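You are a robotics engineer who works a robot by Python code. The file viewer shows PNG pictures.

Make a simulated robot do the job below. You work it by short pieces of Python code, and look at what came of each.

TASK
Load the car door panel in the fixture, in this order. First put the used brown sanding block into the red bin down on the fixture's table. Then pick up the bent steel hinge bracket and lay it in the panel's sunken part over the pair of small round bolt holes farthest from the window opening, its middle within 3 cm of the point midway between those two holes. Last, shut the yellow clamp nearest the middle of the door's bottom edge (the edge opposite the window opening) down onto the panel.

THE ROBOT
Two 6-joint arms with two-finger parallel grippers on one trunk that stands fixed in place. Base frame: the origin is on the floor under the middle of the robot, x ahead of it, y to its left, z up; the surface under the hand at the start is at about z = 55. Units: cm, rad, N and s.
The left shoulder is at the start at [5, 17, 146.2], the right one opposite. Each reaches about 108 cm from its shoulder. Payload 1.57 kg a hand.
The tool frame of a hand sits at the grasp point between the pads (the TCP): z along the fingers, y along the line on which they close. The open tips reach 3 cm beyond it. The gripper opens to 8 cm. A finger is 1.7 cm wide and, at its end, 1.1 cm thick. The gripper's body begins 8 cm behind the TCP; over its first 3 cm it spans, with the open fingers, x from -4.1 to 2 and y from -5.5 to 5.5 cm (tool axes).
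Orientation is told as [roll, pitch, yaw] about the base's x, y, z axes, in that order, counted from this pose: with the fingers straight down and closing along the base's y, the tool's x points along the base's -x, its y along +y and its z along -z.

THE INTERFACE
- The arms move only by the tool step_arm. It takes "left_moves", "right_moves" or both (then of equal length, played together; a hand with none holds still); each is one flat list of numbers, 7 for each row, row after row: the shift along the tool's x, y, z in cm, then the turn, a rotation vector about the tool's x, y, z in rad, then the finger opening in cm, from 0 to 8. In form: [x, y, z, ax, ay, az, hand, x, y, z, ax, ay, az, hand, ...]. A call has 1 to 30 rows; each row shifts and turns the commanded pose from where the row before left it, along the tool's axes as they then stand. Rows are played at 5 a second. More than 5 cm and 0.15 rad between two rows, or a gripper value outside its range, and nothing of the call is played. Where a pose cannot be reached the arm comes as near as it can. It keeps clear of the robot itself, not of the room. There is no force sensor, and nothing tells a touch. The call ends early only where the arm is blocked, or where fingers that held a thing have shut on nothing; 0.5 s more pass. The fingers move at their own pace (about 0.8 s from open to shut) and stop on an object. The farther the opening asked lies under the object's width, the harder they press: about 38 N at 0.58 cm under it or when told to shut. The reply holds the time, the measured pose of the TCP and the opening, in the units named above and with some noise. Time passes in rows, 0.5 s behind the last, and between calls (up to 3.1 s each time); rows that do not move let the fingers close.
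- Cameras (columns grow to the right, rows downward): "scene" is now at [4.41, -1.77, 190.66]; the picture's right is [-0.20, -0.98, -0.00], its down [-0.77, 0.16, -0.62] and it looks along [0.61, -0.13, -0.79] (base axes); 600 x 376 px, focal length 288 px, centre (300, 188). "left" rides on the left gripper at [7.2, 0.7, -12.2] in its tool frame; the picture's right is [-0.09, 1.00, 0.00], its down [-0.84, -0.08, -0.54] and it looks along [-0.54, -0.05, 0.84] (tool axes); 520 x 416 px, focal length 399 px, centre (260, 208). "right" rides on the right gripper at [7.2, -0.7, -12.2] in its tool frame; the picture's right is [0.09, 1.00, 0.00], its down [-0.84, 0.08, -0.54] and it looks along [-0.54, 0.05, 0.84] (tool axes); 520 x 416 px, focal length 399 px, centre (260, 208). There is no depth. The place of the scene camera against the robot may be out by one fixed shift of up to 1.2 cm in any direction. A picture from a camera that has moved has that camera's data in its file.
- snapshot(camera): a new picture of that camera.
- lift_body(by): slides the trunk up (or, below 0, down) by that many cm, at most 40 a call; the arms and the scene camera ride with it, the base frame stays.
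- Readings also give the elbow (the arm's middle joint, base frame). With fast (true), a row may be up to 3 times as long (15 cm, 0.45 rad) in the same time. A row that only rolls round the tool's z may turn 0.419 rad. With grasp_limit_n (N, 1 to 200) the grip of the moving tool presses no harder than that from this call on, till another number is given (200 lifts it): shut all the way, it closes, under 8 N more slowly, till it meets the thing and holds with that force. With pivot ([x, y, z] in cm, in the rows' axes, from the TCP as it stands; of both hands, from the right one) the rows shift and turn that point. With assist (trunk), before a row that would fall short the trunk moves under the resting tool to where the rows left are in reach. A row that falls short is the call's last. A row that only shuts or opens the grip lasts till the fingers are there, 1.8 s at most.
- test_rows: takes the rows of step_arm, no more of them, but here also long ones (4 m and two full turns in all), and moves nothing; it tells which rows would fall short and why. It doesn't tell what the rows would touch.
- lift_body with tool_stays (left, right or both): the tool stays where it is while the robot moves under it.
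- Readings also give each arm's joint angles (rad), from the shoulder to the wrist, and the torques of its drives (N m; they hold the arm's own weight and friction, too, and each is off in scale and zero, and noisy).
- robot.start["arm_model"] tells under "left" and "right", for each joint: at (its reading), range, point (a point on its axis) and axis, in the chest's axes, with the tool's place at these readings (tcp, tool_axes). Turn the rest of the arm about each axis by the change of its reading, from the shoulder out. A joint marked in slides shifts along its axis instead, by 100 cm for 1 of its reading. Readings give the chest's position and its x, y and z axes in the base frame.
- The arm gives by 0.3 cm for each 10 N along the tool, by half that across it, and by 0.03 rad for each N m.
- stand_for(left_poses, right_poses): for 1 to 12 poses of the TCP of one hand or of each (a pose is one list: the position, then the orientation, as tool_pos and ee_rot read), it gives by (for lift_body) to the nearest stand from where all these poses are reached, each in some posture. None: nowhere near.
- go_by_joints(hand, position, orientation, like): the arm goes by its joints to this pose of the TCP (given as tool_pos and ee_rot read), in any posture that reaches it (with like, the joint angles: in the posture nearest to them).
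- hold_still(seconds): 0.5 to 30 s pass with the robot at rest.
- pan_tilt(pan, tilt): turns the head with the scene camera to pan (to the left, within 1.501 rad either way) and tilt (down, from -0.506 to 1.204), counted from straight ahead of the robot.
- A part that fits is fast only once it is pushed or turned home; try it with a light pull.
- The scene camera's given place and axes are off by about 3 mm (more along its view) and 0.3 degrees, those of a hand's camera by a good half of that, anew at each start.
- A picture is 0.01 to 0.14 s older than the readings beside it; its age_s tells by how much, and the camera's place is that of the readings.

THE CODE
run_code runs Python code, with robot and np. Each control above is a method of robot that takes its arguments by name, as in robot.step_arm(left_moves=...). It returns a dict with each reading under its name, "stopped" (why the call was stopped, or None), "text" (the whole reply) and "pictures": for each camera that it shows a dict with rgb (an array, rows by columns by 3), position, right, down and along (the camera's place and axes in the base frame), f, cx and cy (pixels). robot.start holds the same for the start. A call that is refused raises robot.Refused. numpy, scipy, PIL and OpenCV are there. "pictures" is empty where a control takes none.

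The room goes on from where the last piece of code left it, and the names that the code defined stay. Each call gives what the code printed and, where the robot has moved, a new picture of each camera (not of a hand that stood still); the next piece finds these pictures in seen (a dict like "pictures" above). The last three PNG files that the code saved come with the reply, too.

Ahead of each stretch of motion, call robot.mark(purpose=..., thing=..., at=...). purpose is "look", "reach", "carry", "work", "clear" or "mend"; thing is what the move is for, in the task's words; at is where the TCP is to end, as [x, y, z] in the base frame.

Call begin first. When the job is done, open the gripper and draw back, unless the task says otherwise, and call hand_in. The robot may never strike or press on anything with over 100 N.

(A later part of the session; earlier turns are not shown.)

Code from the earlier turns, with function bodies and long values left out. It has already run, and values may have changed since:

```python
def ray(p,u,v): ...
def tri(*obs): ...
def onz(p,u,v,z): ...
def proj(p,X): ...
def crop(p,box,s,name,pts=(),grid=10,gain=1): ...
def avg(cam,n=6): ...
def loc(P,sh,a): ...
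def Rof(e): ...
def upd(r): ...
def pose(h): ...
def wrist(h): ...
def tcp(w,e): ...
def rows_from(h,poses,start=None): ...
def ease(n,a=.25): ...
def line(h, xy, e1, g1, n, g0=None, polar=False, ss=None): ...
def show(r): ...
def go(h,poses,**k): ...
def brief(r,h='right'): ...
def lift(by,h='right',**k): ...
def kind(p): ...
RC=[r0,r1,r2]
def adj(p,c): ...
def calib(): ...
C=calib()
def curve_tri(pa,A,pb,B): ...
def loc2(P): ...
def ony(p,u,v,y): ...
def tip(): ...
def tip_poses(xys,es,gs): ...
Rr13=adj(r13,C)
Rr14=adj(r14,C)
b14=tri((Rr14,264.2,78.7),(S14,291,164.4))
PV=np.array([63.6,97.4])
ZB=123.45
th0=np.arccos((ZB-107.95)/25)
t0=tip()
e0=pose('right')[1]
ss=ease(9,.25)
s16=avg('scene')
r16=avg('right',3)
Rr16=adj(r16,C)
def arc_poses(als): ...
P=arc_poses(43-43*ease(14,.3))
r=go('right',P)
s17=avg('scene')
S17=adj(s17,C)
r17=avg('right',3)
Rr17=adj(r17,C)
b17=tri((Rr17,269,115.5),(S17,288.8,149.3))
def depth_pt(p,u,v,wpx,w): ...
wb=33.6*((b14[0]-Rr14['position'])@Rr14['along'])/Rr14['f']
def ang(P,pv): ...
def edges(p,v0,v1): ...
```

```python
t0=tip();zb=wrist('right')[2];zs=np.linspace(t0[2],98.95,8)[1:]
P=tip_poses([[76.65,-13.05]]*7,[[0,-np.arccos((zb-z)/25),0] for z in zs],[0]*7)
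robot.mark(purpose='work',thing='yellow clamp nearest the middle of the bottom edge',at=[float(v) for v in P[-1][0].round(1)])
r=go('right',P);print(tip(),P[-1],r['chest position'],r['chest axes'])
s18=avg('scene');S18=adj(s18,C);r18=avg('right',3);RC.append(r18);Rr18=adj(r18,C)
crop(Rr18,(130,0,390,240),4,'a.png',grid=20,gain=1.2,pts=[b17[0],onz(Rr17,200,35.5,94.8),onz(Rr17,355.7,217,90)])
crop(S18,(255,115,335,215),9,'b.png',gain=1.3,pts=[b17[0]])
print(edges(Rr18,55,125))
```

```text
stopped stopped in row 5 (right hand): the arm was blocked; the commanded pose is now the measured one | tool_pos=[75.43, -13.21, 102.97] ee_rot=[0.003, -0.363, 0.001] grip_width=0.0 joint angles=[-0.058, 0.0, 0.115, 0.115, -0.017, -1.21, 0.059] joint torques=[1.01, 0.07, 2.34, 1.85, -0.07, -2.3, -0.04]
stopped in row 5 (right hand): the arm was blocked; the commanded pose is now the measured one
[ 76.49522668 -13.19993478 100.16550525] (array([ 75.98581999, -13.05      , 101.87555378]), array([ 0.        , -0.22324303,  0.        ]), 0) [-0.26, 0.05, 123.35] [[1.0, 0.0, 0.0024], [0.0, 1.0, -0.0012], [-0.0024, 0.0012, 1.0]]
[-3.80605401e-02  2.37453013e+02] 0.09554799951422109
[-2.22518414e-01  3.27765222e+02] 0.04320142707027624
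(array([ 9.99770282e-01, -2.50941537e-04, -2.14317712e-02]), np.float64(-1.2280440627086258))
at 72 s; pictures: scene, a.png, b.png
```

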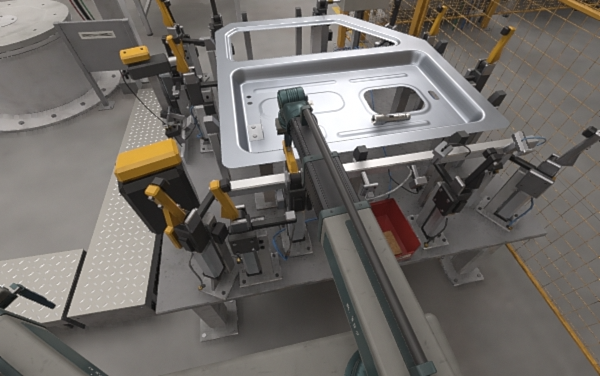

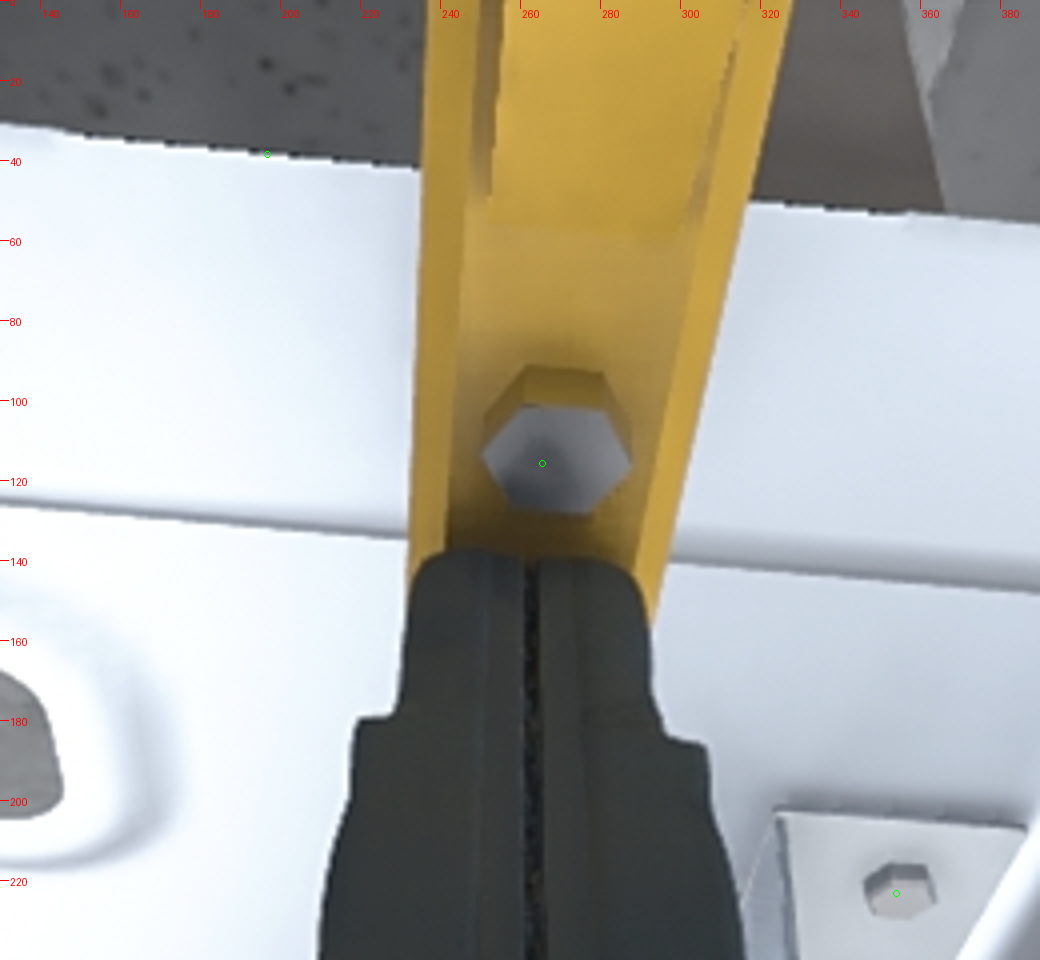

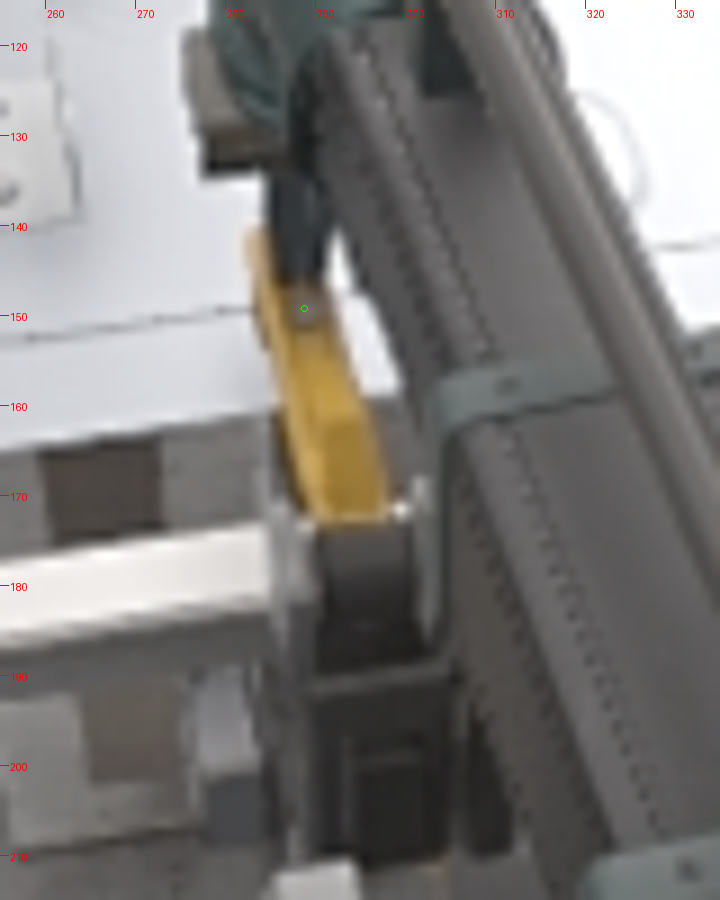

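```python
robot.mark(purpose='clear',thing='yellow clamp nearest the middle of the bottom edge',at=[52,-27,114])
r=lift(12)
if r['stopped'] is None:
    go('right',line('right',[52,-27],[0,-0.25,0],8,12,g0=1.5))
    s19=avg('scene');S19=adj(s19,C);r19=avg('right',4);RC.append(r19);Rr19=adj(r19,C)
    crop(S19,(225,105,345,225),8,'a.png',gain=1.1,pts=[[98.65,-2.9,89.2]])
    u,v=proj(Rr19,[76,-13,97]).astype(int);crop(Rr19,(u-70,v-70,u+70,v+70),7,'b.png',gain=1.2)
```

```text
stopped None | tool_pos=[75.83, -13.17, 114.68] ee_rot=[0.005, -0.35, 0.002] grip_width=0.0 joint angles=[-0.059, 0.0, 0.115, 0.117, -0.017, -1.222, 0.061] joint torques=[-0.37, 0.05, -0.44, -0.34, -0.03, 0.33, 0.02]
stopped None | tool_pos=[51.96, -27.14, 114.07] ee_rot=[-0.006, -0.25, 0.0] grip_width=7.87 joint angles=[0.237, 0.0, 0.012, 0.014, 0.056, -1.326, -0.244] joint torques=[0.23, 0.08, 0.08, -0.04, 0.03, 0.12, -0.02]
at 77 s; pictures: scene, right, left, a.png, b.png
```

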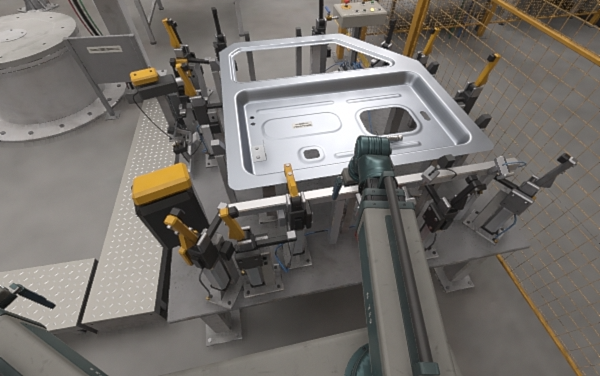

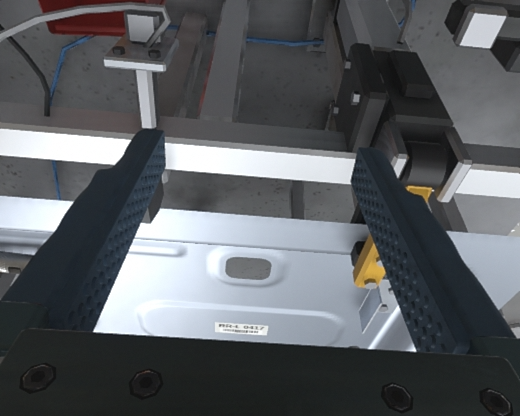

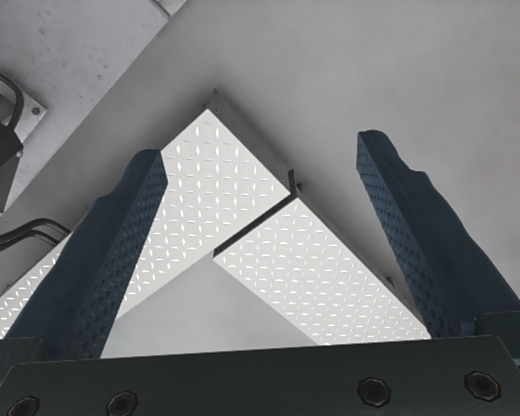

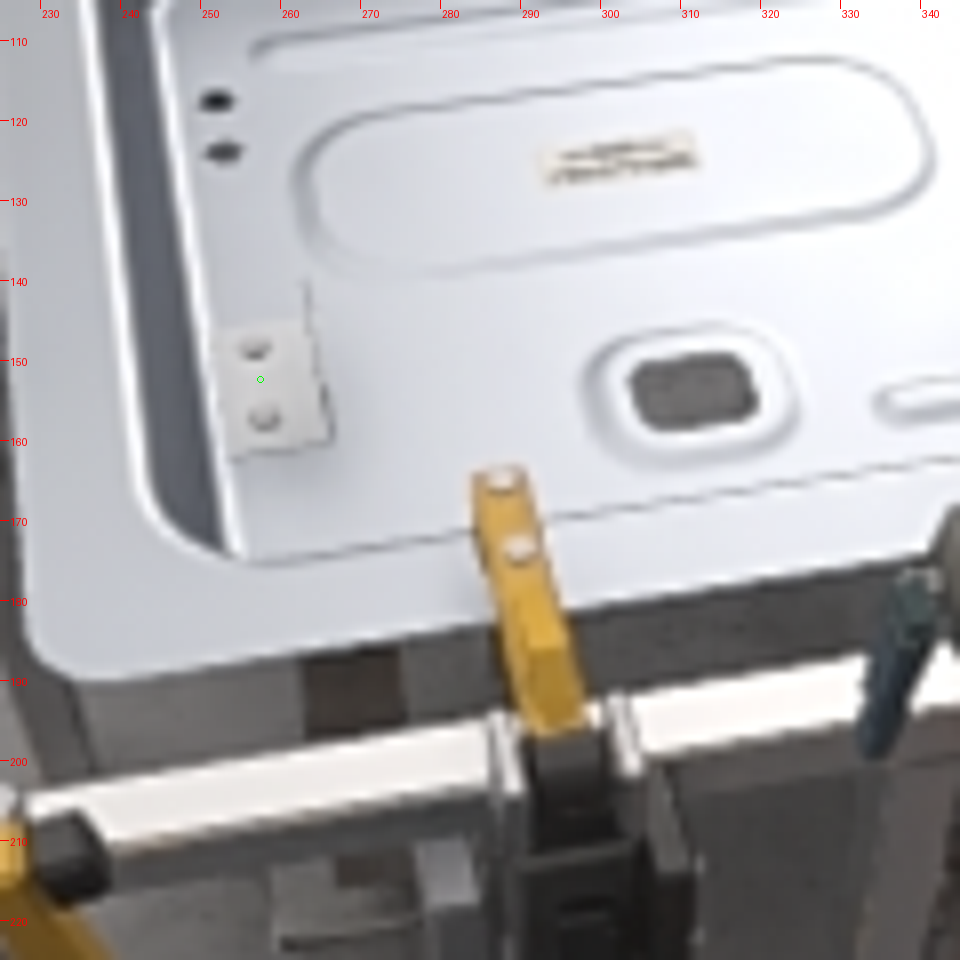

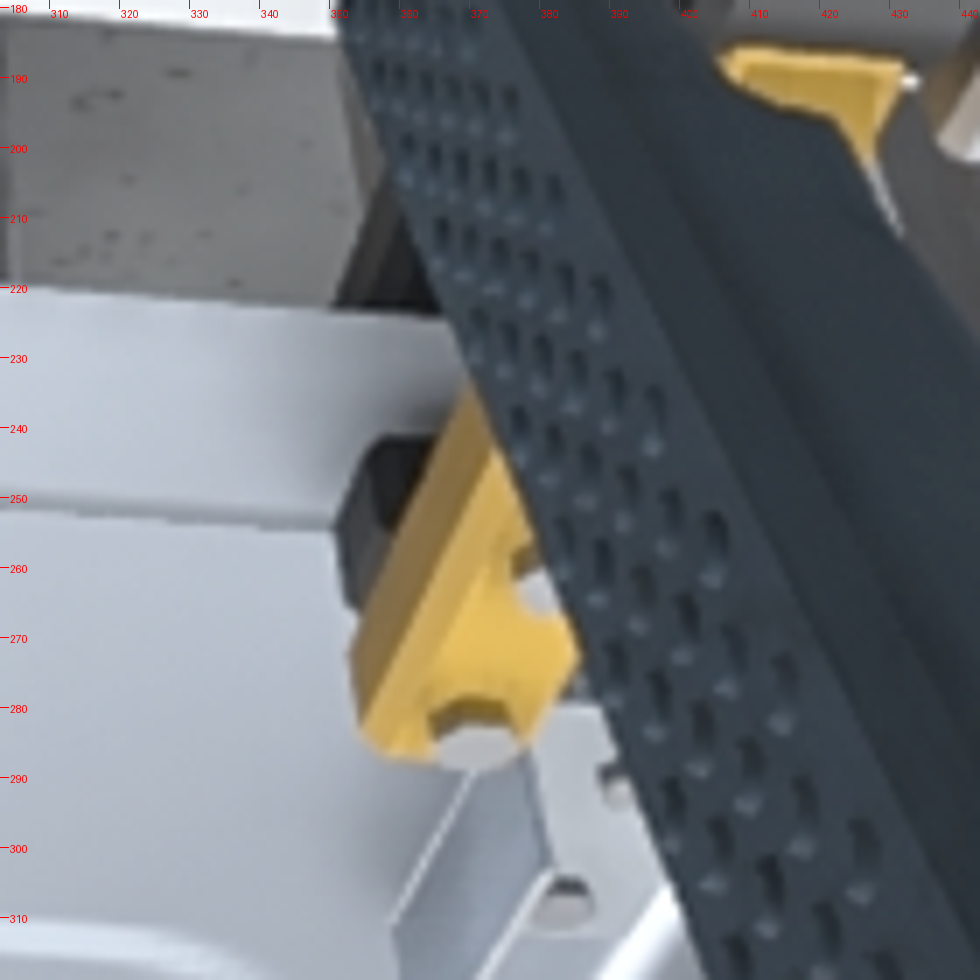

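```python
print('bolt1',tri((Rr19,371,285.8),(S19,287.6,164.4)),'bolt2',tri((Rr19,382.5,263.5),(S19,290,173.2)))
print('pad underside',ony(Rr19,356,241.5,-14.45),ony(Rr19,350.8,254,-14.45))
print('bracket bolts',onz(S19,257,148.2,90),onz(S19,258,156.7,90))
```

```text
bolt1 (array([ 78.72, -13.06, 100.  ]), array([0.07, 0.07])) bolt2 (array([ 74.22, -13.17, 100.11]), array([0.01, 0.01]))
pad underside [ 77.08 -14.45  95.15] [ 79.48 -14.45  95.17]
bracket bolts [100.52  -2.93  90.  ] [95.17 -2.75 90.  ]
at 77 s; pictures: none, as the robot has not moved
```

Request:
hand_in()

```text
Handed in.
```

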